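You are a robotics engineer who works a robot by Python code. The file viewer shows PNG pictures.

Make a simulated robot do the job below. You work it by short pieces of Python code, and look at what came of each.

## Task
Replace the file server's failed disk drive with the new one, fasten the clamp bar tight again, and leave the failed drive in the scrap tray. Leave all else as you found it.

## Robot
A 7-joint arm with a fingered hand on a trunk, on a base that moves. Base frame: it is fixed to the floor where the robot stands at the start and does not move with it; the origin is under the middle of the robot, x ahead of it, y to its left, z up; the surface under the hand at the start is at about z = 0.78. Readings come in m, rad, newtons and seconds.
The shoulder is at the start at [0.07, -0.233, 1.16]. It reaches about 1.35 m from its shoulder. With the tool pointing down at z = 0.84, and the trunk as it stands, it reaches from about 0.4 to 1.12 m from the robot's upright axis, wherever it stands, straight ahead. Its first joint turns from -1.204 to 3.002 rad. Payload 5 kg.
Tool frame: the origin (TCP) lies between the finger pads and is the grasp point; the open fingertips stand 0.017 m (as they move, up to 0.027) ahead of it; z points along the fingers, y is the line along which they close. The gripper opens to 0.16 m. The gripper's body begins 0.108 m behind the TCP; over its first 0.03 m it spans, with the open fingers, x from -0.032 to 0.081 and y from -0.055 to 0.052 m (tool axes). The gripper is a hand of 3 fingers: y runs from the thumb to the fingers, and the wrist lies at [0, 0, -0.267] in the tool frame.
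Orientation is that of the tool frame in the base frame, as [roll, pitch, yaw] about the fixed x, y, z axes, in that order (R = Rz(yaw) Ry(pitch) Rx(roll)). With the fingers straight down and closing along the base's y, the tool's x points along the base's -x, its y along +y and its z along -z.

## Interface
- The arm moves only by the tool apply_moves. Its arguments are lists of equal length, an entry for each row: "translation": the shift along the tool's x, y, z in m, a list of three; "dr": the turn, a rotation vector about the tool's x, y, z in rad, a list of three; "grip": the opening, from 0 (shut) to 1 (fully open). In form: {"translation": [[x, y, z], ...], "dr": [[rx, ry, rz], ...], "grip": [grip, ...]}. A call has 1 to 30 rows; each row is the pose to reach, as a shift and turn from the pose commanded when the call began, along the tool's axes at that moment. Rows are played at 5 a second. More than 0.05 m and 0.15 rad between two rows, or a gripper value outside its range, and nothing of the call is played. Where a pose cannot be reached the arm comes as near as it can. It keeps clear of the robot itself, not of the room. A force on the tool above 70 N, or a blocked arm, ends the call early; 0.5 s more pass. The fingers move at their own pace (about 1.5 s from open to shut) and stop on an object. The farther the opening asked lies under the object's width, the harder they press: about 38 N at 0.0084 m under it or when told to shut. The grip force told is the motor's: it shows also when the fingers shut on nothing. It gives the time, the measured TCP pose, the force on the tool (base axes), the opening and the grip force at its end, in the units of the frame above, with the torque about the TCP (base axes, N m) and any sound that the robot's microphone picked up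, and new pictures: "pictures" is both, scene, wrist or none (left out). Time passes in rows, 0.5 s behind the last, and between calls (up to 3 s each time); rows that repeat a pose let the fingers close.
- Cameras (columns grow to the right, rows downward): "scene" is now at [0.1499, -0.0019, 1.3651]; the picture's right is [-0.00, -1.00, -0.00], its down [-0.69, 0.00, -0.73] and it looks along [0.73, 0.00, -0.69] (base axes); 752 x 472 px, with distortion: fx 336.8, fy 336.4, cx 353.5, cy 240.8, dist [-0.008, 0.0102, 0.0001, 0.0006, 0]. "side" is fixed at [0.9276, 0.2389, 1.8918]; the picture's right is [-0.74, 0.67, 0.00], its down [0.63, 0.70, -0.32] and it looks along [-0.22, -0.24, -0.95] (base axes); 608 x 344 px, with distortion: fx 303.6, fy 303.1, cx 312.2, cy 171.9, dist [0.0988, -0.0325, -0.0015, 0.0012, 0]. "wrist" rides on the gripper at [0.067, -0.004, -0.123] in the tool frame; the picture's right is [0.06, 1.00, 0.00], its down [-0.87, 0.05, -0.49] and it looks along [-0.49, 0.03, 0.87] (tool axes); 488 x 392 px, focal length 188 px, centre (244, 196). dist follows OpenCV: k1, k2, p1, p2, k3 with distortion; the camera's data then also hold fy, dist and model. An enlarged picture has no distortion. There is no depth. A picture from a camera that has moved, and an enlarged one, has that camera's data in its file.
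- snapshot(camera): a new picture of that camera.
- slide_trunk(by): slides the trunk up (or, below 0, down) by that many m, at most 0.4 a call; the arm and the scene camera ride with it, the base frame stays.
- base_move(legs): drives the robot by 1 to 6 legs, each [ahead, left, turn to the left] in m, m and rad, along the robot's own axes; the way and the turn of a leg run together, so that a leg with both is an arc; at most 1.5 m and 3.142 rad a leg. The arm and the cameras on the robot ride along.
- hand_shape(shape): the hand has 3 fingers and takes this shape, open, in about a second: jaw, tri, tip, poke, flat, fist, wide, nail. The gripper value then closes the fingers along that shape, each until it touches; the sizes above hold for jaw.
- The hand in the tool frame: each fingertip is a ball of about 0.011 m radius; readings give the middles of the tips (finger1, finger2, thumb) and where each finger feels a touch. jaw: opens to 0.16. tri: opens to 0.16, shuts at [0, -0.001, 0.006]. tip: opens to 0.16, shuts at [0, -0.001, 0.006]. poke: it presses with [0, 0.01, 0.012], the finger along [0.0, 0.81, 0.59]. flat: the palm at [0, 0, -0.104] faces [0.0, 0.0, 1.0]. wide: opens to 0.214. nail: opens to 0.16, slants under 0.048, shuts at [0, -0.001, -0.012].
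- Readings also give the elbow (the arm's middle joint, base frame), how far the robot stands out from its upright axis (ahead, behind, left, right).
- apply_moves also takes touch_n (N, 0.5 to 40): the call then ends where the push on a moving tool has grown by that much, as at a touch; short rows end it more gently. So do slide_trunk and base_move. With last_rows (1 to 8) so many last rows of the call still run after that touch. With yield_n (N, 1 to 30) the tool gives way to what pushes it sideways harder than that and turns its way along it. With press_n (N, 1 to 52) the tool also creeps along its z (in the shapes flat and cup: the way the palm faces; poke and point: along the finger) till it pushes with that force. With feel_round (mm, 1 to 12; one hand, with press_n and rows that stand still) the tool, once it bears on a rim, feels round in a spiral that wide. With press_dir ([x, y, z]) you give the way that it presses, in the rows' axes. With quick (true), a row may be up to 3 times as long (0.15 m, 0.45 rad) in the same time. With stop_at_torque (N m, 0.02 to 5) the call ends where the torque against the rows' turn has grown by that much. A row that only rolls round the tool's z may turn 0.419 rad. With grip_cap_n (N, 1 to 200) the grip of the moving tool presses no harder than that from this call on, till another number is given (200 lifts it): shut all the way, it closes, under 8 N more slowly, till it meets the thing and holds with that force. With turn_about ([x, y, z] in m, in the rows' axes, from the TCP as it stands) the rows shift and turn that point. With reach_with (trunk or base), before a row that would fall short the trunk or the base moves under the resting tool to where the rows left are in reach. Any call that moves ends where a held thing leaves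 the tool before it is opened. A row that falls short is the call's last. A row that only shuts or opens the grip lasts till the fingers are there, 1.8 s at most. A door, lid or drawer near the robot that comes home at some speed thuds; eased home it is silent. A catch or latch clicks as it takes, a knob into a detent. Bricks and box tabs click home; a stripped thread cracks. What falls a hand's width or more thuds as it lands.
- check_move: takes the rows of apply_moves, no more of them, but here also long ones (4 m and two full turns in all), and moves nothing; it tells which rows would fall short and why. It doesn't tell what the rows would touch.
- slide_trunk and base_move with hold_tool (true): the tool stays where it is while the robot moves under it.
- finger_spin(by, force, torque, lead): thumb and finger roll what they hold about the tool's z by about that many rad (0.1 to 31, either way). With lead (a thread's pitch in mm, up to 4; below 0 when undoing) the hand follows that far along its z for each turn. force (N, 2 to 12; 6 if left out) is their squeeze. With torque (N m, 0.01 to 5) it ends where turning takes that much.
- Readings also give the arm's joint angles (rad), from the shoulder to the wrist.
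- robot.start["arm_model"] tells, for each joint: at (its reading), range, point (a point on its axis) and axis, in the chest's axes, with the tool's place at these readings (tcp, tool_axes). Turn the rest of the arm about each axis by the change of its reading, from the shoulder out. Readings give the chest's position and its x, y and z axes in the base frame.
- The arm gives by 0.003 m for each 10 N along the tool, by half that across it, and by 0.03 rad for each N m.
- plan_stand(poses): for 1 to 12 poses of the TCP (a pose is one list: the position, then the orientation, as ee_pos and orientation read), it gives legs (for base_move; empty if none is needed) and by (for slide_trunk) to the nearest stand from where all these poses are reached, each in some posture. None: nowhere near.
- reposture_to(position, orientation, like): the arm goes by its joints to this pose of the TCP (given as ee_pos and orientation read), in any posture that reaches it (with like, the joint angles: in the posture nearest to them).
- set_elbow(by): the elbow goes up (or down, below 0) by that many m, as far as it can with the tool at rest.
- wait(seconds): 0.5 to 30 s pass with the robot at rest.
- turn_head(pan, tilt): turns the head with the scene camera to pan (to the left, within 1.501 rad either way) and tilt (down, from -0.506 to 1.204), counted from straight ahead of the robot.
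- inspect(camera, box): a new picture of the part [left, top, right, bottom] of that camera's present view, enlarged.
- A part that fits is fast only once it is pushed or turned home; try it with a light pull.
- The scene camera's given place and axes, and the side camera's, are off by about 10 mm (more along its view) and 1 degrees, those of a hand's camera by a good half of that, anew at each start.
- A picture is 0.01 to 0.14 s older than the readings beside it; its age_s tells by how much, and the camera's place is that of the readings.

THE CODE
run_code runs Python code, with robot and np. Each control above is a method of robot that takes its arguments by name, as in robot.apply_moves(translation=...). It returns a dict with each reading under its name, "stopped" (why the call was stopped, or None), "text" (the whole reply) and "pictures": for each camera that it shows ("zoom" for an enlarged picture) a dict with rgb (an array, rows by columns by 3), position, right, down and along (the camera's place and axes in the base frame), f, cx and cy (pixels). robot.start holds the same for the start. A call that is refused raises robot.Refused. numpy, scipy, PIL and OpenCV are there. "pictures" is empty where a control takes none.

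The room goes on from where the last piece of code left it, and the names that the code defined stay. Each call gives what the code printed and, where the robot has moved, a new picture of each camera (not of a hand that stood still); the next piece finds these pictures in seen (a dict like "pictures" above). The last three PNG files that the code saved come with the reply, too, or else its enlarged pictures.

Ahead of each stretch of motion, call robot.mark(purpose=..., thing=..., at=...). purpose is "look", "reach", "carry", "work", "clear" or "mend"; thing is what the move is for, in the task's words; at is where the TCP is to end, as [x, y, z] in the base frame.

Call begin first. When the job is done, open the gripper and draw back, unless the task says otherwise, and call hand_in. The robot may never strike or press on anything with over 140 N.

Request:
begin()

```text
The code runs in /workdir/runs/start0.
t: 0.0
ee_pos: [0.6763, 0.1533, 1.1343]
orientation: [3.14, -0.002, -3.141]
force: [0.6, -0.7, 0.4]
moment: [0.0, 0.02, 0.03]
finger_gap: 0.1599
gripper_force: 0.0
shape: jaw
fingertips: [[0.0148, 0.0899, 0.007], [-0.0156, 0.0902, 0.0064], [-0.0007, -0.0914, 0.0048]]
joint angles: [2.22, 0.106, -1.731, 1.611, -1.461, 0.637, 1.487]
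elbow: [0.5242, -0.2601, 1.497]
trunk travel left (down, up): [-0.55, 0.39]
robot x, y, heading: [0.0017, 0.0003, 0.001]
stands out: [0.733, 0.28, 0.28, 0.33]
chest position: [0.0049, -0.0002, 1.1595]
chest axes: [[1.0, 0.0, -0.0045], [0.0, 1.0, 0.0014], [0.0045, -0.0014, 1.0]]
head pan, tilt: [0.0, 0.754]
at 0 s; pictures: scene, wrist, side
```

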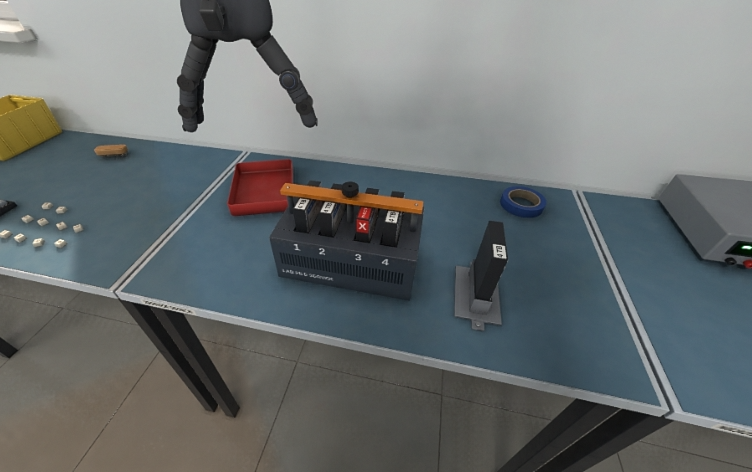

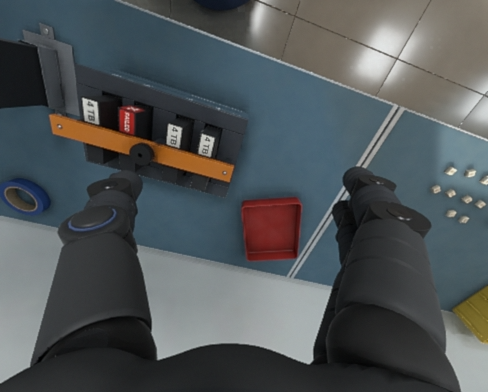

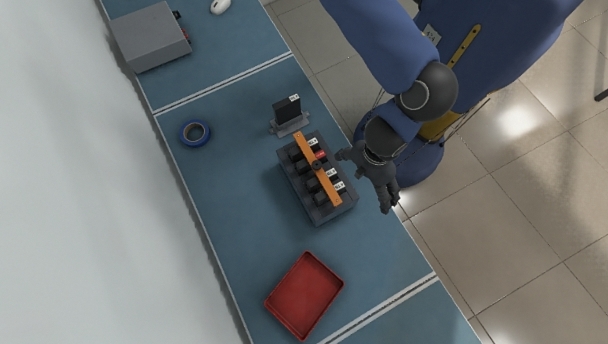

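```python
import numpy as np, cv2
from PIL import Image
print(robot.start.keys())
for k,v in robot.start['pictures'].items(): print(k,{a:b for a,b in v.items() if a!='rgb'})
print(robot.start['arm_model'])
r=robot.inspect(camera='scene',box=[255,160,440,310]); 
Image.fromarray(r['pictures']['zoom']['rgb']).save('a.png')
print(r['text'])
r2=robot.inspect(camera='side',box=[255,85,375,235]); 
Image.fromarray(r2['pictures']['zoom']['rgb']).save('b.png')
r3=robot.inspect(camera='wrist',box=[0,10,260,220]); 
Image.fromarray(r3['pictures']['zoom']['rgb']).save('c.png')
for x in (r,r2,r3): print({a:b for a,b in x['pictures']['zoom'].items() if a!='rgb'}, x['pictures']['zoom']['rgb'].shape)
```

```text
dict_keys(['stopped', 'text', 't', 'ee_pos', 'orientation', 'force', 'moment', 'finger_gap', 'gripper_force', 'shape', 'fingertips', 'joint angles', 'elbow', 'trunk travel left (down, up)', 'robot x, y, heading', 'stands out', 'chest position', 'chest axes', 'head pan, tilt', 'pictures', 'arm_model'])
scene {'position': array([ 0.1499, -0.0019,  1.3651]), 'right': array([-1.0e-04, -1.0e+00, -1.4e-03]), 'down': array([-0.6872,  0.0011, -0.7265]), 'along': array([ 0.7265,  0.0009, -0.6872]), 'f': 336.8, 'cx': 353.5, 'cy': 240.8, 'fy': 336.4, 'dist': array([-0.008 ,  0.0102,  0.0001,  0.0006,  0.    ]), 'model': 'radial', 'age_s': 0.089}
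wrist {'position': array([0.61  , 0.1482, 1.2572]), 'right': array([-0.0633,  0.998 ,  0.0018]), 'down': array([0.8694, 0.0542, 0.4911]), 'along': array([ 0.49  ,  0.0327, -0.8711]), 'f': 187.8, 'cx': 244.0, 'cy': 196.0, 'age_s': 0.095}
side {'position': array([0.9276, 0.2389, 1.8918]), 'right': array([-0.7425,  0.6698,  0.    ]), 'down': array([ 0.6341,  0.7029, -0.3223]), 'along': array([-0.2159, -0.2393, -0.9466]), 'f': 303.6, 'cx': 312.2, 'cy': 171.9, 'fy': 303.1, 'dist': array([ 0.0988, -0.0325, -0.0015,  0.0012,  0.    ]), 'model': 'radial', 'age_s': 0.084}
{'at': [2.21954, 0.10559, -1.73154, 1.61007, -1.46067, 0.63722, 1.48737], 'range': [[-1.15192, 2.96706], [-0.40143, 2.56563], [-2.56563, 2.56563], [0.03491, 2.51327], [-1.46608, 1.46608], [-2.00713, 2.00713], [-3.00197, 3.00197]], 'point': [[0.0648, -0.1436, 0.001], [0.0648, -0.2316, 0.0012], [0.1979, -0.2492, 0.103], [0.5151, -0.2533, 0.3382], [0.6082, 0.162, 0.3231], [0.6646, 0.1572, 0.2479], [0.6651, 0.1571, 0.1929]], 'axis': [[0.0, -1.0, 0.0014], [0.6077, -0.0011, -0.7941], [0.7897, -0.1046, 0.6045], [-0.5865, 0.1602, 0.7939], [0.7962, -0.0659, 0.6015], [0.0833, 0.9965, -0.0011], [0.0079, -0.0017, -1.0]], 'slides': [False, False, False, False, False, False, False], 'tcp': [0.6668, 0.1567, -0.0188], 'tool_axes': [[-1.0, 0.0, -0.0079], [0.0, 1.0, -0.0017], [0.0079, -0.0017, -1.0]]}
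3.14 times; it has an f, cx and cy of its own
{'position': array([ 0.1499, -0.0019,  1.3651]), 'right': array([-1.0e-04, -1.0e+00, -1.4e-03]), 'down': array([-0.6872,  0.0011, -0.7265]), 'along': array([ 0.7265,  0.0009, -0.6872]), 'f': 1056.3, 'cx': 394.9, 'cy': 253.9, 'age_s': 0.089} (472, 752, 3)
{'position': array([0.9276, 0.2389, 1.8918]), 'right': array([-0.7425,  0.6698,  0.    ]), 'down': array([ 0.6341,  0.7029, -0.3223]), 'along': array([-0.2159, -0.2393, -0.9466]), 'f': 703.0, 'cx': 297.7, 'cy': 199.7, 'age_s': 0.084} (346, 608, 3)
{'position': array([0.61  , 0.1482, 1.2572]), 'right': array([-0.0633,  0.998 ,  0.0018]), 'down': array([0.8694, 0.0542, 0.4911]), 'along': array([ 0.49  ,  0.0327, -0.8711]), 'f': 350.7, 'cx': 455.5, 'cy': 347.2, 'age_s': 0.095} (392, 488, 3)
at 0 s; pictures: a.png, b.png, c.png
```

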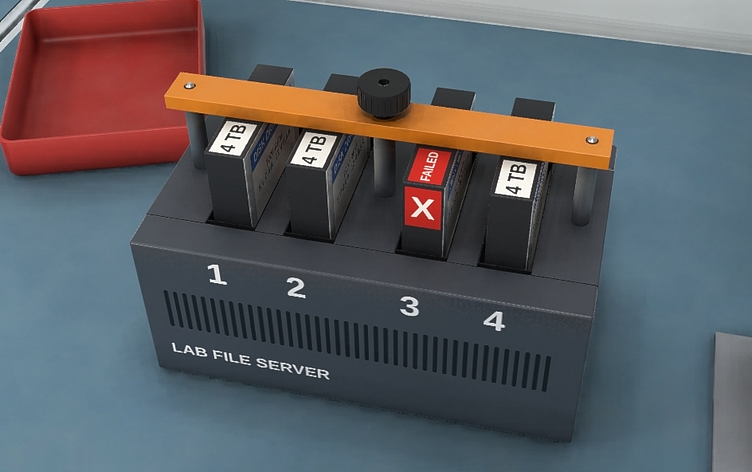

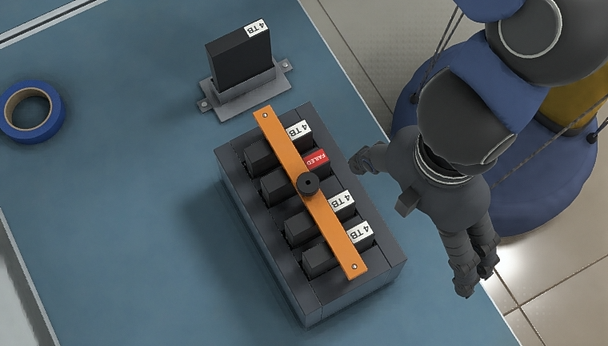

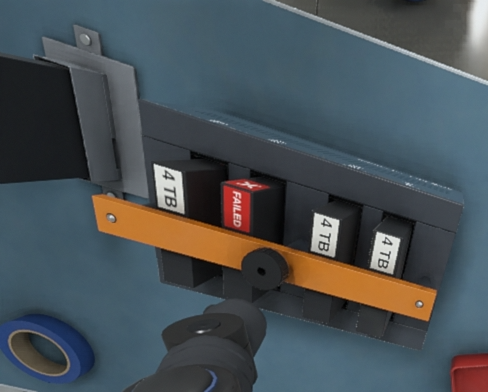

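```python
Z={}
def zoom(cam,box,name):
    r=robot.inspect(camera=cam,box=box); p=r['pictures']['zoom']; Z[name]=p
    Image.fromarray(p['rgb']).save(name+'.png'); print(name,p['f'],p['cx'],p['cy'],p['rgb'].shape); return p
zoom('scene',[275,170,400,248],'s1')
zoom('scene',[335,170,460,248],'s2')
zoom('scene',[400,210,590,335],'s3')
```

```text
s1 2024.2 472.1 427.2 (472, 752, 3)
s2 2025.5 111.3 427.4 (472, 752, 3)
s3 1268.6 -157.1 116.1 (472, 752, 3)
at 0 s; pictures: s1.png, s2.png, s3.png
```

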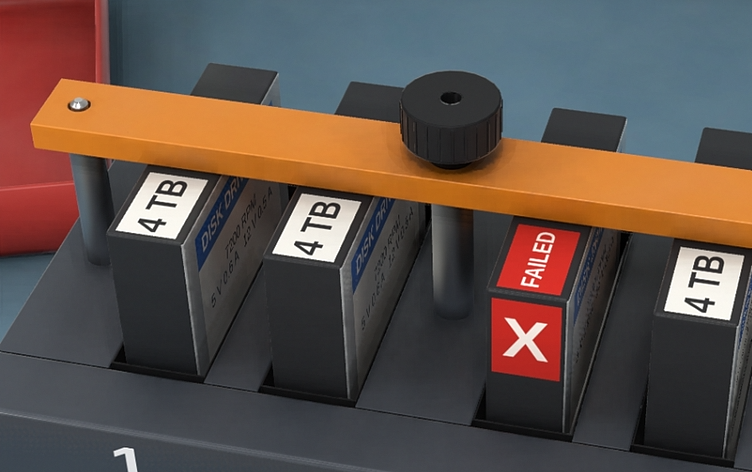

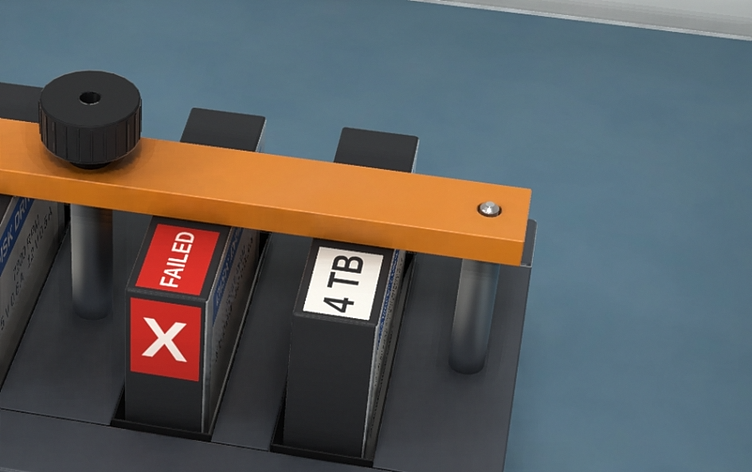

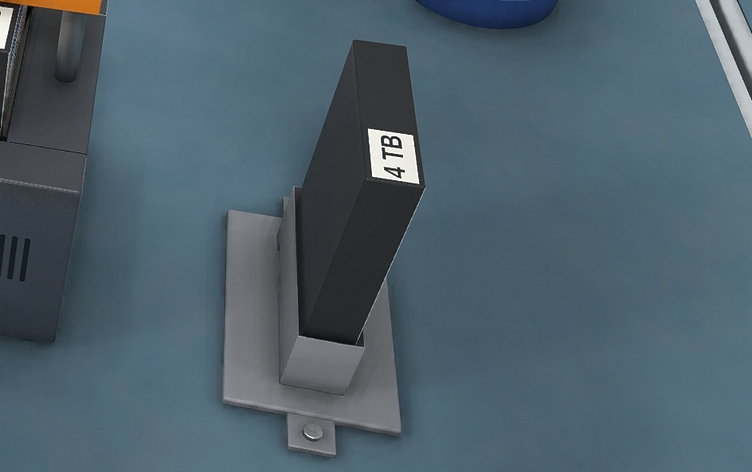

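```python
zoom('side',[270,125,371,225],'d1')
zoom('wrist',[40,85,160,181],'w1')
zoom('wrist',[130,100,250,196],'w2')
```

```text
d1 1050.1 275.5 161.8 (346, 608, 3)
w1 763.9 829.6 452.2 (392, 488, 3)
w2 763.9 463.6 391.2 (392, 488, 3)
at 0 s; pictures: d1.png, w1.png, w2.png
```

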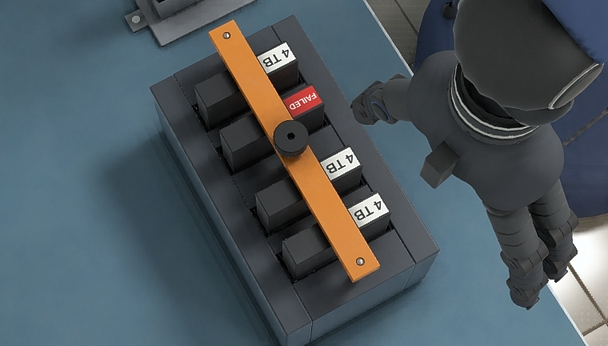

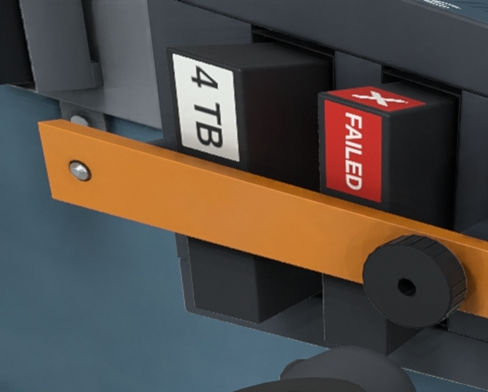

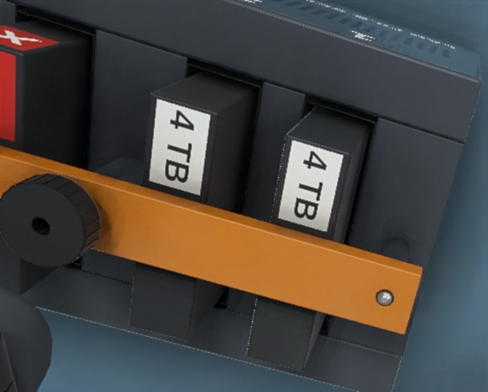

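```python
from scipy.spatial.transform import Rotation as Rot
from scipy.optimize import least_squares
def ray(p,u,v):
    x=(u-p['cx'])/p['f']; y=(v-p['cy'])/p.get('fy',p['f'])
    if 'dist' in p:
        q=cv2.undistortPoints(np.array([[[x,y]]],float),np.eye(3),np.array(p['dist'],float))[0,0]; x,y=q
    d=np.array(p['along'])+x*np.array(p['right'])+y*np.array(p['down'])
    return np.array(p['position']),d/np.linalg.norm(d)
def tri(obs):
    A=np.zeros((3,3));b=np.zeros(3);rs=[]
    for p,u,v in obs:
        o,d=ray(p,u,v);M=np.eye(3)-np.outer(d,d);A+=M;b+=M@o;rs.append((o,M))
    X=np.linalg.solve(A,b)
    return X,[round(float(np.linalg.norm(M@(X-o)))*1000,1) for o,M in rs]
def onz(p,u,v,z):
    o,d=ray(p,u,v); return o+d*(z-o[2])/d[2]
def proj(p,X):
    d=np.array(X)-p['position']; z=d@p['along']; x=d@p['right']/z; y=d@p['down']/z
    if 'dist' in p:
        k1,k2,p1,p2,k3=p['dist']; r2=x*x+y*y; s=1+k1*r2+k2*r2*r2+k3*r2**3
        x,y=x*s+2*p1*x*y+p2*(r2+2*x*x), y*s+p1*(r2+2*y*y)+2*p2*x*y
    return np.array([p['cx']+p['f']*x,p['cy']+p.get('fy',p['f'])*y])
np.set_printoptions(precision=4,suppress=True)
F={'nut':[(Z['s1'],451,97),(Z['d1'],290.5,136.5),(Z['w1'],407,287)],
 'pinL':[(Z['s1'],78,103),(Z['d1'],360,261),(Z['w2'],385,297)],
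 'pinR':[(Z['s2'],489,208),(Z['d1'],227,35.5),(Z['w1'],80,171)],
 'barFL':[(Z['s1'],31,123),(Z['d1'],380,266),(Z['w2'],421,267)],
 'barBL':[(Z['s1'],61,79),(Z['d1'],353,282),(Z['w2'],406,334)],
 'barFR':[(Z['s2'],526,238),(Z['d1'],233,20),(Z['w1'],38,122)],
 'barBR':[(Z['s2'],531,188),(Z['d1'],208,32),(Z['w1'],52,199)],
 'failFL':[(Z['s2'],127,286),(Z['d1'],325,103),(Z['w1'],390,115)],
 'failFR':[(Z['s2'],206,299),(Z['d1'],313,84),(Z['w1'],318,94)],
}
for k,o in F.items():
    print(k,*tri(o)); print('    sw',*tri([o[0],o[2]]),' sd',*tri(o[:2]))
```

```text
nut [0.6982 0.0049 0.9947] [1.3, 2.2, 2.3]
    sw [0.701  0.0049 0.9919] [0.7, 0.7]  sd [0.6965 0.0043 0.9948] [1.1, 1.1]
pinL [0.7254 0.1282 0.975 ] [4.5, 0.9, 3.8]
    sw [0.7265 0.1287 0.9738] [4.1, 4.1]  sd [0.7243 0.1296 0.974 ] [2.6, 2.6]
pinR [ 0.6698 -0.1202  0.9696] [2.2, 4.1, 5.2]
    sw [ 0.6754 -0.1228  0.9641] [1.7, 1.7]  sd [ 0.6664 -0.1211  0.9723] [0.6, 0.6]
barFL [0.7142 0.1425 0.9734] [4.2, 0.5, 3.9]
    sw [0.713  0.1424 0.9747] [4.0, 4.0]  sd [0.714  0.1444 0.9729] [2.2, 2.2]
barBL [0.7425 0.137  0.9728] [4.1, 0.3, 3.8]
    sw [0.7429 0.1372 0.9725] [4.0, 4.0]  sd [0.7417 0.1387 0.9719] [2.2, 2.2]
barFR [ 0.6544 -0.1294  0.9688] [2.8, 4.1, 5.4]
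    sw [ 0.6597 -0.1321  0.9635] [2.3, 2.3]  sd [ 0.651  -0.1302  0.972 ] [1.0, 1.0]
barBR [ 0.6808 -0.1354  0.9691] [2.3, 4.1, 5.3]
    sw [ 0.6865 -0.138   0.9636] [1.9, 1.9]  sd [ 0.6775 -0.1362  0.9719] [0.5, 0.5]
failFL [ 0.6443 -0.0067  0.9612] [1.9, 4.0, 4.6]
    sw [ 0.649  -0.0072  0.9557] [1.1, 1.1]  sd [ 0.6407 -0.0074  0.9621] [1.1, 1.1]
failFR [ 0.6391 -0.0306  0.9599] [1.7, 3.6, 4.6]
    sw [ 0.6438 -0.0321  0.9547] [1.0, 1.0]  sd [ 0.6356 -0.0309  0.9607] [0.1, 0.1]
at 0 s; pictures: none, as the robot has not moved
```

```python
zoom('scene',[150,0,360,140],'h1')
zoom('scene',[200,140,330,225],'t1')
zoom('side',[230,235,410,344],'t2')
```

```text
h1 1130.1 707.4 810.3 (472, 752, 3)
t1 1862.3 866.3 559.1 (472, 752, 3)
t2 992.4 279.3 -204.3 (346, 608, 3)
at 0 s; pictures: h1.png, t1.png, t2.png
```

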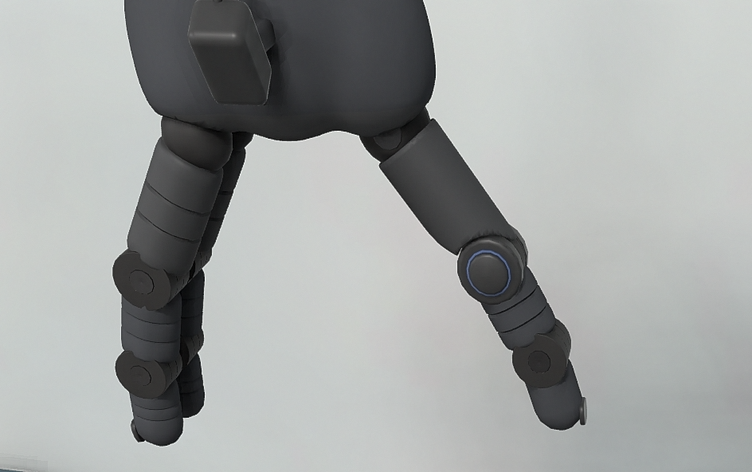

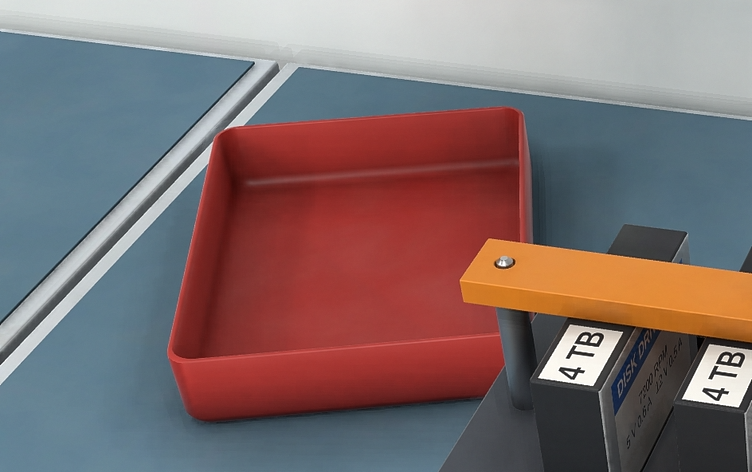

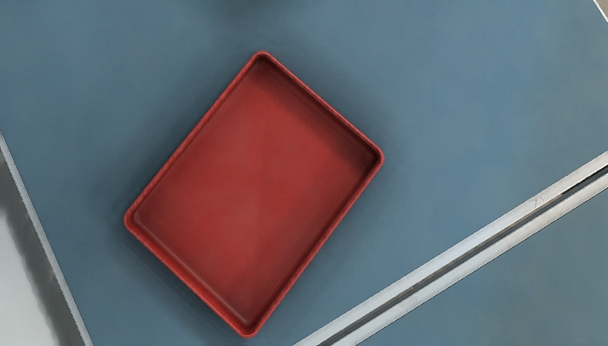

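```python
def onx(p,u,v,x):
    o,d=ray(p,u,v); return o+d*(x-o[0])/d[0]
tcp=np.array(robot.start['ee_pos'])
for n,(u,v),dx in [('f base',(196,140),-0.015),('f j2',(141,281),-0.015-0.011),('f j3',(140,376),-0.026),('f tip',(157,421),-0.015),('t base',(392,130),0),('t j2',(488,272),-0.012),('t j3',(540,361),-0.011),('t tip',(556,405),0)]:
    print(n,onx(Z['h1'],u,v,tcp[0]+dx)-tcp)
S0=robot.start['pictures']
T={'trFL':[(Z['t1'],168,360),(Z['t2'],385,158)],'trBL':[(Z['t1'],219,130),(Z['t2'],248,339)],'trBR':[(Z['t1'],522,107),(Z['t2'],122,218)]}
for k,o in T.items(): print(k,*tri(o))
print(onz(Z['t2'],262,50,0.82))
a=r['pictures']['zoom']; b=r2['pictures']['zoom']; c=r3['pictures']['zoom']; Z['a']=a;Z['b']=b;Z['c']=c
G={'srvFL':[(a,130,243),(Z['d1'],440,250),(c,463,207)],
 'srvFR':[(a,592,319),(Z['d1'],294,15),(c,140,100)],
 'srvBR':[(Z['s2'],536,221),(Z['d1'],150,87),(Z['w1'],186,310)],
 'newFL':[(Z['s3'],361,180),(b,271,30)],'newFR':[(Z['s3'],425,188),(b,263,18)],
 'newBL':[(Z['s3'],353,40),(b,212,57)],'newBR':[(Z['s3'],406,46),(b,205,44)],
 'screwF':[(Z['s3'],312,431),(b,286,66),(c,85,40)]}
for k,o in G.items(): print(k,*tri(o))
```

```text
f base [-0.015   0.049   0.1155]
f j2 [-0.026   0.0842  0.0655]
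f j3 [-0.026   0.0987  0.0251]
f tip [-0.015   0.1036 -0.0008]
t base [ 0.     -0.0262  0.1156]
t j2 [-0.012  -0.0603  0.0644]
t j3 [-0.011  -0.0786  0.0255]
t tip [ 0.     -0.0824  0.0001]
trFL [0.8629 0.3303 0.8228] [2.5, 2.5]
trBL [1.0741 0.3594 0.823 ] [2.2, 2.2]
trBR [1.0965 0.1939 0.8243] [0.7, 0.7]
[0.8855 0.1651 0.82  ]
srvFL [0.6493 0.1633 0.9075] [6.3, 3.6, 8.2]
srvFR [ 0.5846 -0.1182  0.9012] [1.7, 5.6, 6.5]
srvBR [ 0.7467 -0.1553  0.9048] [3.1, 3.2, 4.9]
newFL [ 0.5543 -0.2385  0.941 ] [1.7, 1.7]
newFR [ 0.5488 -0.2647  0.9408] [3.1, 3.1]
newBL [ 0.6533 -0.2632  0.9418] [2.0, 2.0]
newBR [ 0.6469 -0.2878  0.943 ] [2.4, 2.4]
screwF [ 0.5267 -0.247   0.778 ] [4.1, 7.3, 8.0]
at 0 s; pictures: none, as the robot has not moved
```

```python
LOG=[]   # all readings
WP={}    # wrist pictures with tool poses
cur=robot.start
def pose(r=None):
    r=r or cur
    return np.array(r['ee_pos'],float),Rot.from_euler('xyz',r['orientation']).as_matrix()
def Rdown(yaw):  # yaw: turn about base z from the start orientation
    return Rot.from_euler('z',yaw).as_matrix()@np.diag([-1.,1,-1])
def show(r):
    global cur
    cur=r; LOG.append({k:v for k,v in r.items() if k!='pictures'}); print(r['text']); return r
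def brief(r):
    global cur
    cur=r; LOG.append({k:v for k,v in r.items() if k!='pictures'})
    print('t',r['t'],'pos',r['ee_pos'],'ori',r['orientation'],'F',r['force'],'M',r['moment'],'gap',r['finger_gap'],'gf',r['gripper_force'],'stop',r['stopped']); return r
def rows_for(way,vmax=0.035,wmax=0.11,blend=0.0,nmin=2,ease=True):
    """way: list of (pos,R,grip); smooth rows from the present pose"""
    p0,R0=pose(); P=[p0]+[np.array(w[0],float) for w in way]; Rs=[R0]+[w[1] for w in way]; G=[GRIP]+[w[2] for w in way]
    dense=[];s=[]
    tot=0
    for i in range(len(way)):
        rv=Rot.from_matrix(Rs[i].T@Rs[i+1]).as_rotvec()
        L=max(np.linalg.norm(P[i+1]-P[i])/vmax,np.linalg.norm(rv)/wmax,1e-3)
        for t in np.linspace(0,1,60)[(1 if i else 0):]:
            Rt=Rs[i]@Rot.from_rotvec(rv*t).as_matrix()
            dense.append(np.r_[P[i]+(P[i+1]-P[i])*t,Rot.from_matrix(Rt).as_quat(),G[i]+(G[i+1]-G[i])*t]); s.append(tot+L*t)
        tot+=L
    D=np.array(dense); s=np.array(s)
    for i in range(1,len(D)):
        if D[i,3:7]@D[i-1,3:7]<0: D[i,3:7]*=-1
    ss=np.linspace(0,tot,600); D=np.stack([np.interp(ss,s,D[:,j]) for j in range(8)],1)
    if blend>0:
        k=int(blend/tot*600)
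        if k>=1:
            k=min(k,250); pad=np.vstack([2*D[0]-D[k:0:-1],D,2*D[-1]-D[-2:-k-2:-1]]); ker=np.ones(2*k+1)/(2*k+1)
            D=np.stack([np.convolve(pad[:,j],ker,'valid') for j in range(8)],1)
    ramp=2.0 if ease else 0
    n=max(nmin,int(np.ceil(tot+ramp)))
    t=np.arange(1,n+1)/n
    if ease:
        a=min(0.5,ramp/n); u=np.where(t<a,t*t/(2*a),np.where(t>1-a,1-a-(1-t)**2/(2*a),t-a/2))/(1-a)
    else: u=t
    tr=[];dr=[];gr=[]
    for x in u:
        q=np.array([np.interp(x*tot,ss,D[:,j]) for j in range(8)])
        tr.append((R0.T@(q[:3]-p0)).tolist()); dr.append(Rot.from_matrix(R0.T@Rot.from_quat(q[3:7]).as_matrix()).as_rotvec().tolist()); gr.append(float(np.clip(q[7],0,1)))
    return dict(translation=tr,dr=dr,grip=gr)
def go(way,pictures=None,vmax=0.035,wmax=0.11,blend=0.0,nmin=2,ease=True,hold=0,verbose=False,**kw):
    global GRIP
    rows=rows_for(way,vmax,wmax,blend,nmin,ease)
    for _ in range(hold):
        for k in rows: rows[k].append(rows[k][-1])
    if pictures: kw['pictures']=pictures
    r=robot.apply_moves(**rows,**kw); GRIP=rows['grip'][-1]
    return show(r) if verbose else brief(r)
GRIP=1.0
YAW=np.radians(90-12.6)
RB=Rdown(YAW); print(RB)
rows=rows_for([([0.699,0.0,1.08],RB,0.4)]); print(len(rows['grip']))
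print(robot.check_move(**rows)['text'])
rows=rows_for([([0.699,0.0,1.08],RB,0.4),([0.699,0.0,0.985],RB,0.4)]); print(robot.check_move(**rows)['text'])
```

```text
[[-0.2181 -0.9759  0.    ]
 [-0.9759  0.2181  0.    ]
 [ 0.      0.     -1.    ]]
15
every row is in reach
fingertips at the last pose, as now bent (base frame): [[0.607, 0.006, 1.074], [0.614, 0.036, 1.074], [0.788, -0.019, 1.077]]
every row is in reach
fingertips at the last pose, as now bent (base frame): [[0.608, 0.006, 0.979], [0.614, 0.035, 0.979], [0.788, -0.019, 0.982]]
at 0 s; pictures: scene, wrist, side
```

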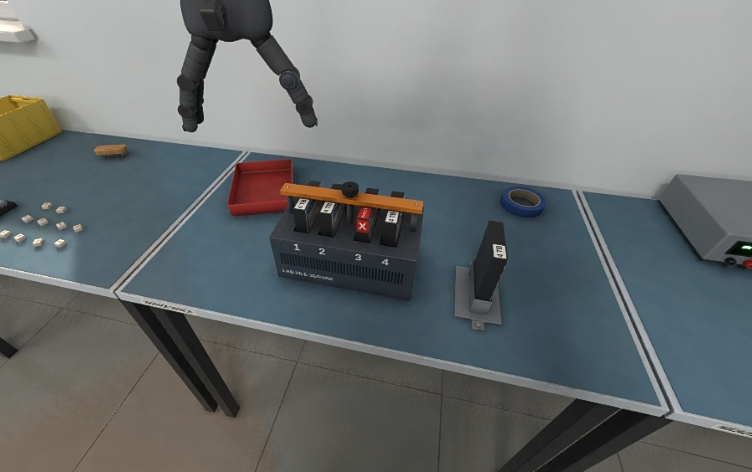

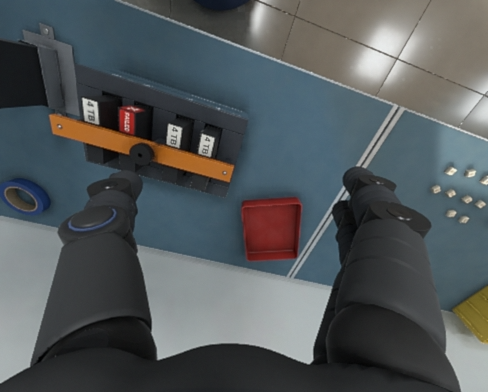

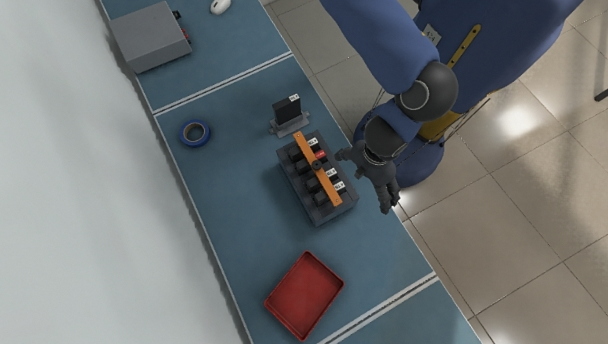

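```python
WP['start']=(robot.start['pictures']['wrist'],pose(robot.start))
robot.mark(purpose='reach',thing='clamp bar nut',at=[0.699,0.0,0.985])
show(robot.hand_shape(shape='tip'))
r=go([([0.699,0.0,1.08],RB,0.4)],pictures='both',verbose=True)
WP['hover']=(r['pictures']['wrist'],pose(r))
```

```text
t: 0.9
ee_pos: [0.6765, 0.1532, 1.1343]
orientation: [3.14, -0.002, -3.141]
force: [-0.6, -0.3, -0.5]
moment: [-0.03, 0.02, -0.02]
finger_gap: 0.1599
gripper_force: 0.0
shape: tip
fingertips: [[0.0148, 0.0899, 0.007], [-0.0156, 0.0902, 0.0064], [-0.0007, -0.0914, 0.0048]]
joint angles: [2.218, 0.106, -1.731, 1.609, -1.461, 0.637, 1.487]
elbow: [0.5239, -0.2567, 1.4958]
trunk travel left (down, up): [-0.55, 0.39]
robot x, y, heading: [0.0017, 0.0003, 0.001]
stands out: [0.733, 0.28, 0.28, 0.33]
chest position: [0.0049, -0.0002, 1.1595]
chest axes: [[1.0, 0.0, -0.0045], [0.0, 1.0, 0.0014], [0.0045, -0.0014, 1.0]]
head pan, tilt: [0.0, 0.754]
t: 5.0
ee_pos: [0.6979, 0.0031, 1.0815]
orientation: [-3.141, -0.006, -1.796]
force: [0.5, 0.2, -0.3]
moment: [0.01, 0.01, -0.02]
finger_gap: 0.064
gripper_force: 0.0
shape: tip
fingertips: [[0.0153, 0.0417, 0.0065], [-0.0157, 0.0421, 0.006], [-0.0001, -0.0438, 0.0051]]
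joint angles: [2.445, 0.25, -2.182, 1.843, -1.011, 0.716, 0.188]
elbow: [0.44, -0.3413, 1.5701]
joints allow a turn about the tool's z of: [2.793, -3.316]
trunk travel left (down, up): [-0.55, 0.39]
robot x, y, heading: [0.0017, 0.0003, 0.001]
stands out: [0.788, 0.28, 0.28, 0.433]
chest position: [0.0051, -0.0025, 1.1602]
chest axes: [[1.0, 0.0, -0.0041], [0.0, 1.0, 0.0022], [0.0041, -0.0022, 1.0]]
head pan, tilt: [0.0, 0.754]
at 5 s; pictures: scene, wrist, side
```

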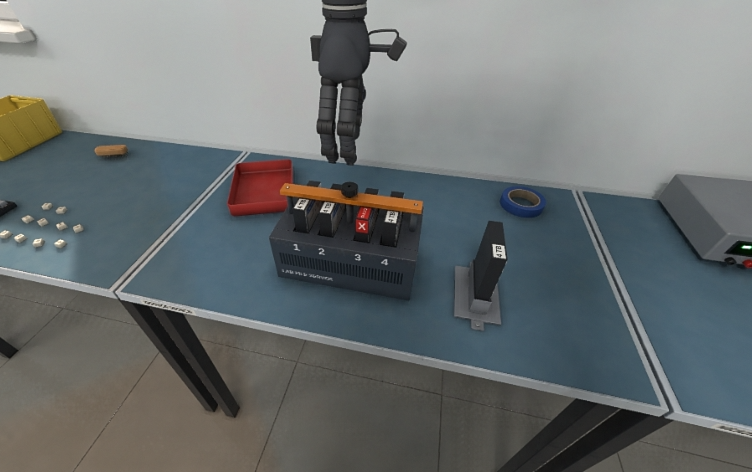

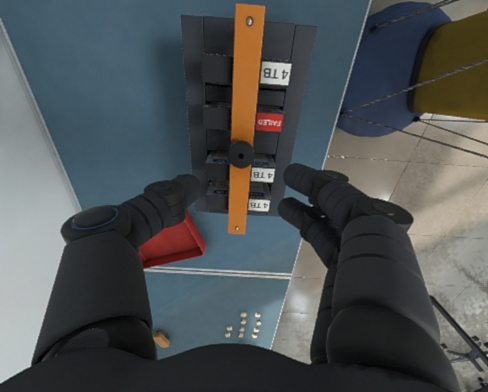

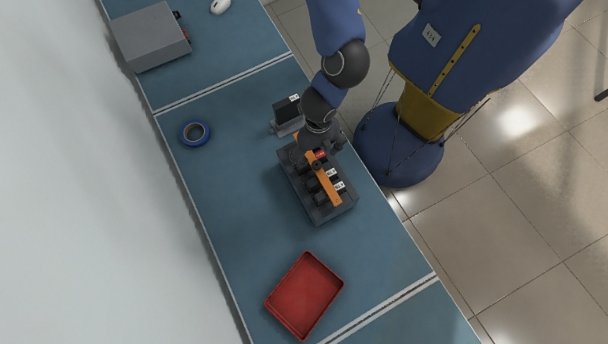

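```python
ZP={}
for n in ['c','w1','w2']: ZP[n]=pose(robot.start)
def wz(box,name):
    p=zoom('wrist',box,name); ZP[name]=pose(); return p
wz([180,0,320,112],'w3'); wz([175,90,305,194],'w4'); wz([175,150,305,254],'w5')
```

```text
w3 654.8 223.1 683.2 (392, 488, 3)
w4 705.2 259.0 398.7 (392, 488, 3)
w5 705.2 259.0 173.5 (392, 488, 3)
at 5 s; pictures: w3.png, w4.png, w5.png
```

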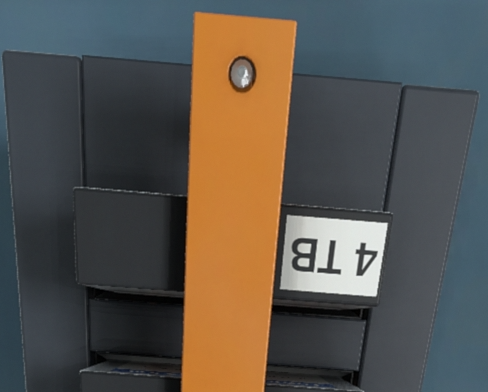

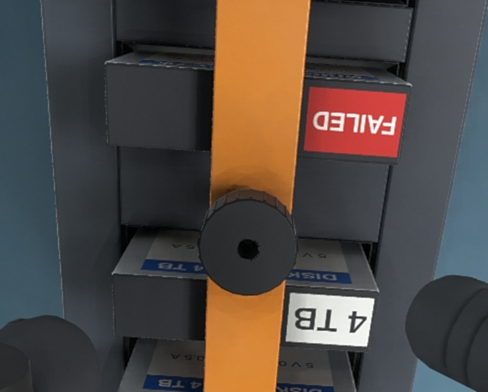

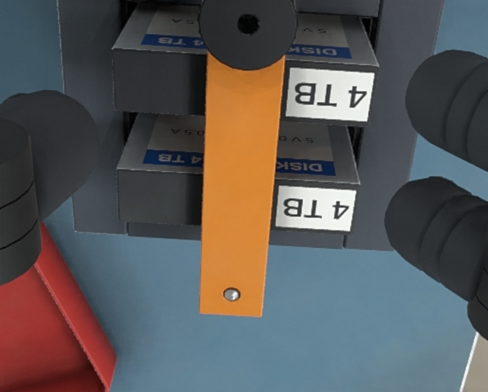

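```python
CAM={n:('side' if n in('b','d1','t2') else 'wrist' if n in ZP else 'scene') for n in Z}
OBS={
 'nut':[('s1',451,97),('d1',290.5,136.5),('w1',407,287),('w4',248,249)],
 'holeL':[('s1',78.5,105),('d1',360,261),('w2',385,297),('w5',232,294.5)],
 'holeR':[('s2',489.5,209.5),('d1',227,35.5),('w1',80,171),('w3',242,74)],
 'barFL':[('s1',31,123),('d1',380,266),('w2',421,267),('w5',263,317)],
 'barBL':[('s1',61,79),('d1',353,282),('w2',406,334),('w5',200,314)],
 'barFR':[('s2',526,238),('d1',233,20),('w1',38,122),('w3',297,20)],
 'barBR':[('s2',531,188),('d1',208,32),('w1',52,199),('w3',195,12)],
 'failFL':[('s2',127,286),('d1',325,103),('w4',399,164)],
 'failFR':[('s2',206,299),('d1',313,84),('w1',318,94),('w4',412,85)],
 'failBL':[('s2',193,108),('w4',108,144)],
 'failBR':[('s2',266,116),('w4',106,62)],
 'd4FR':[('s2',377,323),('w1',166,48),('w3',393,213)],
 'd4BR':[('s2',418,136),('w3',75,187)],
 'srvFL':[('a',130,243),('d1',440,250),('c',463,207),('w5',419,251)],
 'srvFR':[('a',597,319),('d1',294,15),('c',140,100),('w3',479,91)],
 'srvBR':[('s2',536,221),('d1',150,87),('w1',186,310),('w3',3,51)],
 'newFL':[('s3',361,180),('b',271,30)],'newFR':[('s3',425,188),('b',263,18)],
 'newBL':[('s3',353,40),('b',212,57)],'newBR':[('s3',406,46),('b',205,44)],
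 'screwF':[('s3',312,431),('b',286,66),('c',85,40)],
 'trFL':[('t1',168,360),('t2',385,158)],'trBL':[('t1',219,130),('t2',248,339)],'trBR':[('t1',522,107),('t2',122,218)],
}
del OBS['srvFL'][3]
KNOWN=[]  # (picture, u, v, point in base)
def corr(name,x,p=None,cam=None,ps=None):
    p=dict(p or Z[name]); cam=cam or CAM[name]; i={'scene':0,'side':6,'wrist':12}[cam]
    dt,dw=x[i:i+3],x[i+3:i+6]
    if cam=='wrist':
        R=(ps or ZP[name])[1]; dt=R@dt; dw=R@dw
    Q=Rot.from_rotvec(dw).as_matrix()
    p['position']=p['position']+dt
    for k in('right','down','along'): p[k]=Q@p[k]
    return p
def ba(level=(),extra=None,verbose=True):
    names=list(OBS); X0=[tri([(Z[n],u,v) for n,u,v in OBS[k]])[0] for k in names]
    def res(x,rep=False):
        C={n:corr(n,x) for n in Z if n in CAM}; P={k:x[18+3*i:21+3*i] for i,k in enumerate(names)}; out=[]
        for k in names:
            for n,u,v in OBS[k]:
                e=proj(C[n],P[k])-(u,v); sg=1.0+C[n]['f']*0.0008
                out+=list(e/sg)
                if rep and np.abs(e/sg).max()>1.5: print('  big',k,n,e)
        for n,u,v,X in KNOWN:
            e=proj(C[n],X)-(u,v); sg=1.0+C[n]['f']*0.002; out+=list(e/sg)
            if rep: print('  known',n,e)
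        out+=list(x[0:3]/0.008)+list(x[3:6]/0.012)+list(x[6:9]/0.008)+list(x[9:12]/0.012)+list(x[12:15]/0.004)+list(x[15:18]/0.008)
        for g in level:
            zs=np.array([P[k][2] for k in g]); out+=list((zs-zs.mean())/0.0004)
        if extra: out+=list(extra(P))
        return np.array(out)
    s=least_squares(res,np.r_[np.zeros(18),np.ravel(X0)],loss='soft_l1',x_scale=0.01)
    res(s.x,verbose); P={k:s.x[18+3*i:21+3*i] for i,k in enumerate(names)}
    sd=np.sqrt(np.diag(np.linalg.inv(s.jac.T@s.jac)))
    if verbose:
        print('cost',s.cost); print(s.x[:18].reshape(6,3))
        for i,k in enumerate(names): print(k,P[k],sd[18+3*i:21+3*i])
    return s.x[:18],P
LEVEL=[['holeL','holeR','barFL','barBL','barFR','barBR'],['failFL','failFR','failBL','failBR','d4FR','d4BR'],['srvFL','srvFR','srvBR'],['newFL','newFR','newBL','newBR']]
XC,P=ba(LEVEL)
zoom('scene',[290,110,415,210],'s4'); CAM['s4']='scene'
wz([265,150,345,230],'w6');wz([140,155,220,235],'w7')
```

```text
big barFL w2 [0.0989 6.853 ]
  big srvFR a [-3.3498 -0.0576]
cost 16.76276416089675
[[ 0.0135 -0.0063 -0.0169]
 [ 0.0016 -0.0064 -0.0007]
 [-0.0017  0.0016 -0.0049]
 [-0.007  -0.0061 -0.0009]
 [ 0.0037  0.0028 -0.004 ]
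 [ 0.0119  0.0023  0.0028]]
nut [ 0.6995 -0.0009  0.9896] [0.0013 0.0012 0.0077]
holeL [0.7286 0.123  0.9674] [0.001  0.0007 0.0079]
holeR [ 0.6702 -0.1251  0.9674] [0.0019 0.0028 0.0079]
barFL [0.7173 0.1375 0.9674] [0.0012 0.0009 0.0079]
barBL [0.7449 0.1318 0.9673] [0.0008 0.0008 0.0079]
barFR [ 0.654  -0.1335  0.9674] [0.0021 0.0029 0.0079]
barBR [ 0.6809 -0.1398  0.9674] [0.0019 0.0029 0.0079]
failFL [ 0.6455 -0.0122  0.9568] [0.0019 0.0015 0.008 ]
failFR [ 0.6396 -0.0365  0.9567] [0.002  0.0018 0.008 ]
failBL [ 0.7431 -0.0351  0.9566] [0.0011 0.0016 0.008 ]
failBR [ 0.737  -0.0597  0.9567] [0.0012 0.0019 0.008 ]
d4FR [ 0.6279 -0.087   0.9567] [0.0022 0.0024 0.008 ]
d4BR [ 0.725  -0.1102  0.9567] [0.0015 0.0025 0.008 ]
srvFL [0.6516 0.158  0.9028] [0.0022 0.0015 0.0085]
srvFR [ 0.5847 -0.1223  0.9027] [0.0028 0.0029 0.0085]
srvBR [ 0.7483 -0.1609  0.9028] [0.0016 0.0033 0.0085]
newFL [ 0.5589 -0.2394  0.9389] [0.0036 0.0045 0.0082]
newFR [ 0.5537 -0.266   0.9389] [0.0038 0.0048 0.0082]
newBL [ 0.657  -0.2647  0.9389] [0.0031 0.0047 0.0082]
newBR [ 0.6517 -0.2896  0.9389] [0.0032 0.005  0.0082]
screwF [ 0.5282 -0.2473  0.7862] [0.0039 0.0048 0.0096]
trFL [0.8689 0.3219 0.8188] [0.003  0.0032 0.0098]
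trBL [1.0796 0.3512 0.819 ] [0.0051 0.004  0.0104]
trBR [1.1017 0.1866 0.82  ] [0.005  0.0027 0.0103]
s4 1583.6 380.8 616.6 (472, 752, 3)
w6 920.5 -54.9 225.4 (392, 488, 3)
w7 920.5 557.6 200.9 (392, 488, 3)
at 5 s; pictures: s4.png, w6.png, w7.png
```

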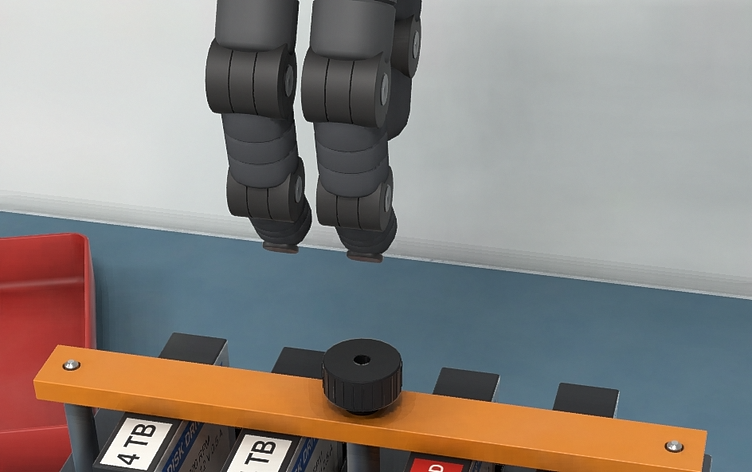

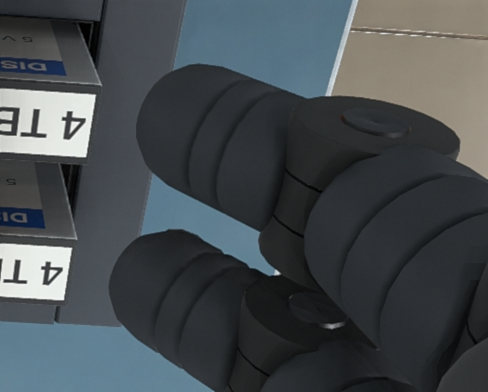

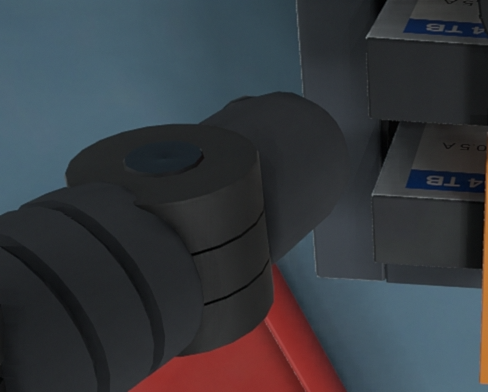

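```python
def tips(r=None):
    r=r or cur; p,R=pose(r); return [p+R@np.array(t) for t in r['fingertips']]
CAM['w6']='wrist';CAM['w7']='wrist'
tp=tips()
KNOWN=[('w6',202,129,tp[0]),('w6',168,288,tp[1]),('w7',280,160,tp[2]),('s4',370,231,tp[0]),('s4',284,222,tp[1])]
tp0=tips(robot.start); CAM['h1']='scene'
KNOWN+=[('h1',157,421,tp0[0]),('h1',556,405,tp0[2])]
OBS['barFL'][2]=('w2',418,273)
XC,P=ba(LEVEL)
print(np.linalg.norm(P['failFR']-P['failBR']),np.linalg.norm(P['failFR']-P['failFL']),np.linalg.norm(P['holeL']-P['holeR']))
```

```text
big srvFR a [-3.1698 -0.0301]
  known w6 [-1.3108 -2.8789]
  known w6 [1.0417 2.6665]
  known w7 [0.2059 0.4137]
  known s4 [-4.8105  0.1169]
  known s4 [-6.2157 -0.95  ]
  known h1 [-0.8422  2.7089]
  known h1 [ 2.3371 -0.4865]
cost 17.40839137238509
[[ 0.0159 -0.0045 -0.0166]
 [-0.0003 -0.0077 -0.0018]
 [-0.0024  0.0013 -0.007 ]
 [-0.0078 -0.0061 -0.0017]
 [ 0.0029  0.0025 -0.0058]
 [ 0.0119  0.0028  0.0027]]
nut [ 0.6999 -0.0005  0.9924] [0.0005 0.0005 0.001 ]
holeL [0.7288 0.1228 0.9703] [0.0006 0.0005 0.0011]
holeR [ 0.6707 -0.1241  0.9704] [0.0007 0.0009 0.0011]
barFL [0.7176 0.1367 0.9704] [0.0007 0.0007 0.0011]
barBL [0.745  0.1315 0.9702] [0.0006 0.0006 0.0011]
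barFR [ 0.6546 -0.1325  0.9704] [0.0008 0.001  0.0011]
barBR [ 0.6814 -0.1387  0.9704] [0.0008 0.001  0.0011]
failFL [ 0.6461 -0.0118  0.9598] [0.0006 0.0007 0.001 ]
failFR [ 0.6402 -0.0359  0.9597] [0.0006 0.0008 0.001 ]
failBL [ 0.7432 -0.0345  0.9596] [0.0007 0.0006 0.0011]
failBR [ 0.7372 -0.0591  0.9597] [0.0007 0.0006 0.0011]
d4FR [ 0.6285 -0.0862  0.9597] [0.0007 0.0009 0.001 ]
d4BR [ 0.7252 -0.1093  0.9597] [0.0008 0.0008 0.0011]
srvFL [0.6522 0.1576 0.906 ] [0.0014 0.0011 0.0015]
srvFR [ 0.5855 -0.1214  0.906 ] [0.001  0.0013 0.0015]
srvBR [ 0.7484 -0.1597  0.9061] [0.001  0.0011 0.0015]
newFL [ 0.5597 -0.2377  0.9422] [0.0019 0.0019 0.0018]
newFR [ 0.5545 -0.2642  0.9422] [0.0019 0.002  0.0018]
newBL [ 0.6575 -0.2631  0.9422] [0.0021 0.0019 0.0018]
newBR [ 0.6521 -0.2879  0.9423] [0.0021 0.002  0.0018]
screwF [ 0.5293 -0.2457  0.7902] [0.0015 0.0022 0.0026]
trFL [0.8686 0.3202 0.8223] [0.0027 0.0021 0.0034]
trBL [1.0782 0.3491 0.8227] [0.004  0.0027 0.0046]
trBR [1.1001 0.1854 0.8241] [0.0038 0.0022 0.0046]
0.09969228664407291 0.02483930167312398 0.25370572248789997
at 5 s; pictures: none, as the robot has not moved
```

```python
YAW=np.radians(90-13.24); RB=Rdown(YAW)
U=np.array([np.cos(np.radians(13.24)),-np.sin(np.radians(13.24)),0]); V=np.array([-U[1],U[0],0]); K=np.array([0,0,1.])
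NUT=np.array([0.6998,-0.0006,0.9924])
r=go([([NUT[0],NUT[1],0.991],RB,0.3)],pictures='both',vmax=0.02,verbose=True)
WP['nut0']=(r['pictures']['wrist'],pose(r))
wz([175,130,315,242],'w8'); zoom('scene',[290,140,415,218],'s5'); CAM['w8']='wrist';CAM['s5']='scene'
```

```text
t: 6.7
ee_pos: [0.7006, -0.0026, 0.9903]
orientation: [-3.139, 0.002, -1.796]
force: [-0.4, 0.8, 0.3]
moment: [0.02, 0.01, 0.0]
finger_gap: 0.0483
gripper_force: 0.0
shape: tip
fingertips: [[0.0143, 0.0346, 0.0058], [-0.0153, 0.0342, 0.0058], [0.0, -0.0348, 0.0045]]
joint angles: [2.342, 0.258, -2.21, 1.901, -0.949, 0.569, 0.237]
elbow: [0.481, -0.3506, 1.5273]
joints allow a turn about the tool's z of: [2.793, -3.316]
trunk travel left (down, up): [-0.55, 0.39]
robot x, y, heading: [0.0017, 0.0003, 0.001]
stands out: [0.786, 0.28, 0.28, 0.439]
chest position: [0.0059, -0.0024, 1.1582]
chest axes: [[1.0, 0.0, -0.0045], [0.0, 1.0, 0.0024], [0.0045, -0.0024, 1.0]]
head pan, tilt: [0.0, 0.754]
w8 654.8 240.5 230.9 (392, 488, 3)
s5 2024.2 382.0 608.0 (472, 752, 3)
at 7 s; pictures: scene, wrist, side, w8.png, s5.png
```

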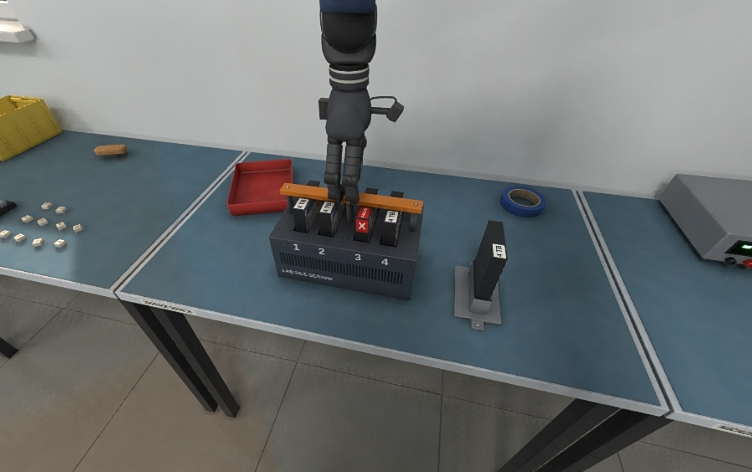

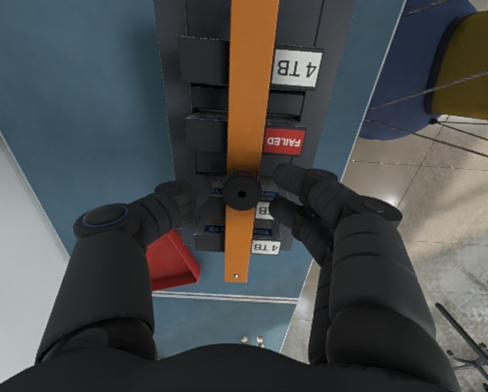

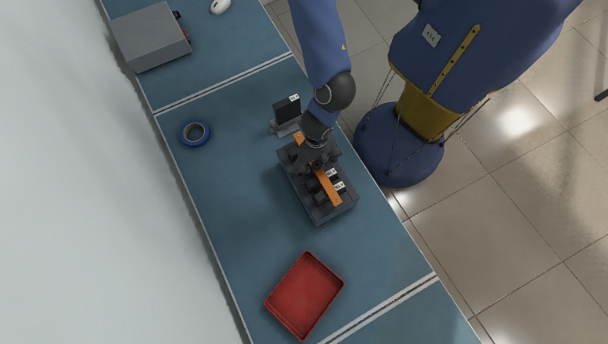

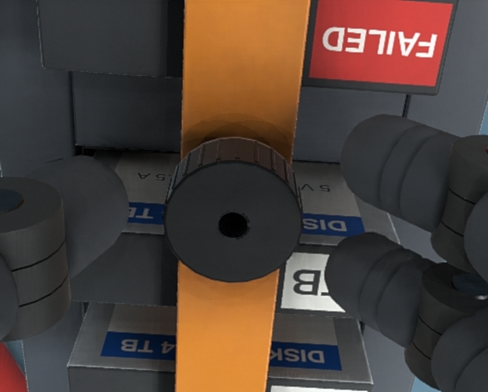

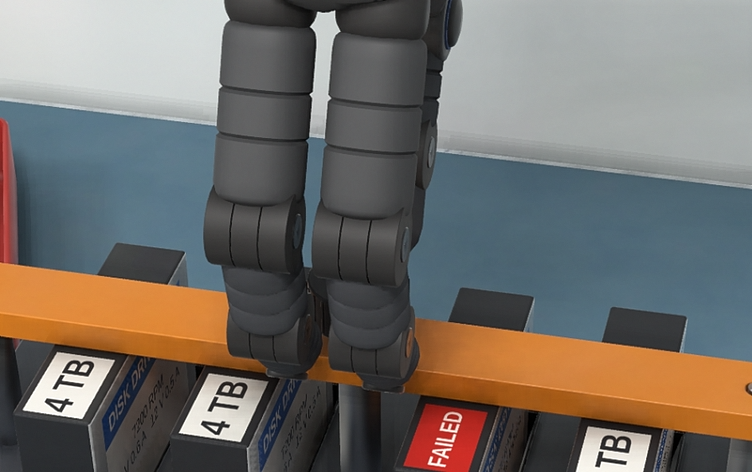

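```python
wz([190,190,310,286],'w9'); CAM['w9']='wrist'; wz([170,20,330,148],'w10'); CAM['w10']='wrist'
NUTPOSE0=pose(); print(robot.wait.__doc__ if hasattr(robot.wait,'__doc__') else '')
for n in ['w8','w9','w10']:
    C=corr(n,XC)
    print(n,{k:proj(C,P[k]).round(1) for k in ['nut','holeL','barFL','barBL','failFL','failFR','failBL','failBR','d4FR','d4BR']})
```

```text
w9 763.9 219.6 25.2 (392, 488, 3)
w10 572.9 225.7 537.6 (392, 488, 3)
None
w8 {'nut': array([243.9, 225.8]), 'holeL': array([220.1, 513.6]), 'barFL': array([257.9, 536.2]), 'barBL': array([179.8, 533.7]), 'failFL': array([450.3,  93.5]), 'failFR': array([475., -11.]), 'failBL': array([49.5, 66.4]), 'failBR': array([ 41.8, -43.5]), 'd4FR': array([ 539. , -292.8]), 'd4BR': array([  19.6, -336.5])}
w9 {'nut': array([223.5,  19.2]), 'holeL': array([195.8, 355. ]), 'barFL': array([239.9, 381.4]), 'barBL': array([148.7, 378.4]), 'failFL': array([ 464.4, -135.1]), 'failFR': array([ 493.1, -257. ]), 'failBL': array([  -3.2, -166.7]), 'failBR': array([ -12.3, -294.9]), 'd4FR': array([ 567.8, -585.8]), 'd4BR': array([ -38.1, -636.7])}
w10 {'nut': array([228.6, 533.1]), 'holeL': array([207.8, 784.9]), 'barFL': array([240.9, 804.7]), 'barBL': array([172.6, 802.5]), 'failFL': array([409.3, 417.4]), 'failFR': array([430.8, 326. ]), 'failBL': array([ 58.6, 393.7]), 'failBR': array([ 51.8, 297.5]), 'd4FR': array([486.8,  79.4]), 'd4BR': array([32.4, 41.2])}
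at 7 s; pictures: w9.png, w10.png
```

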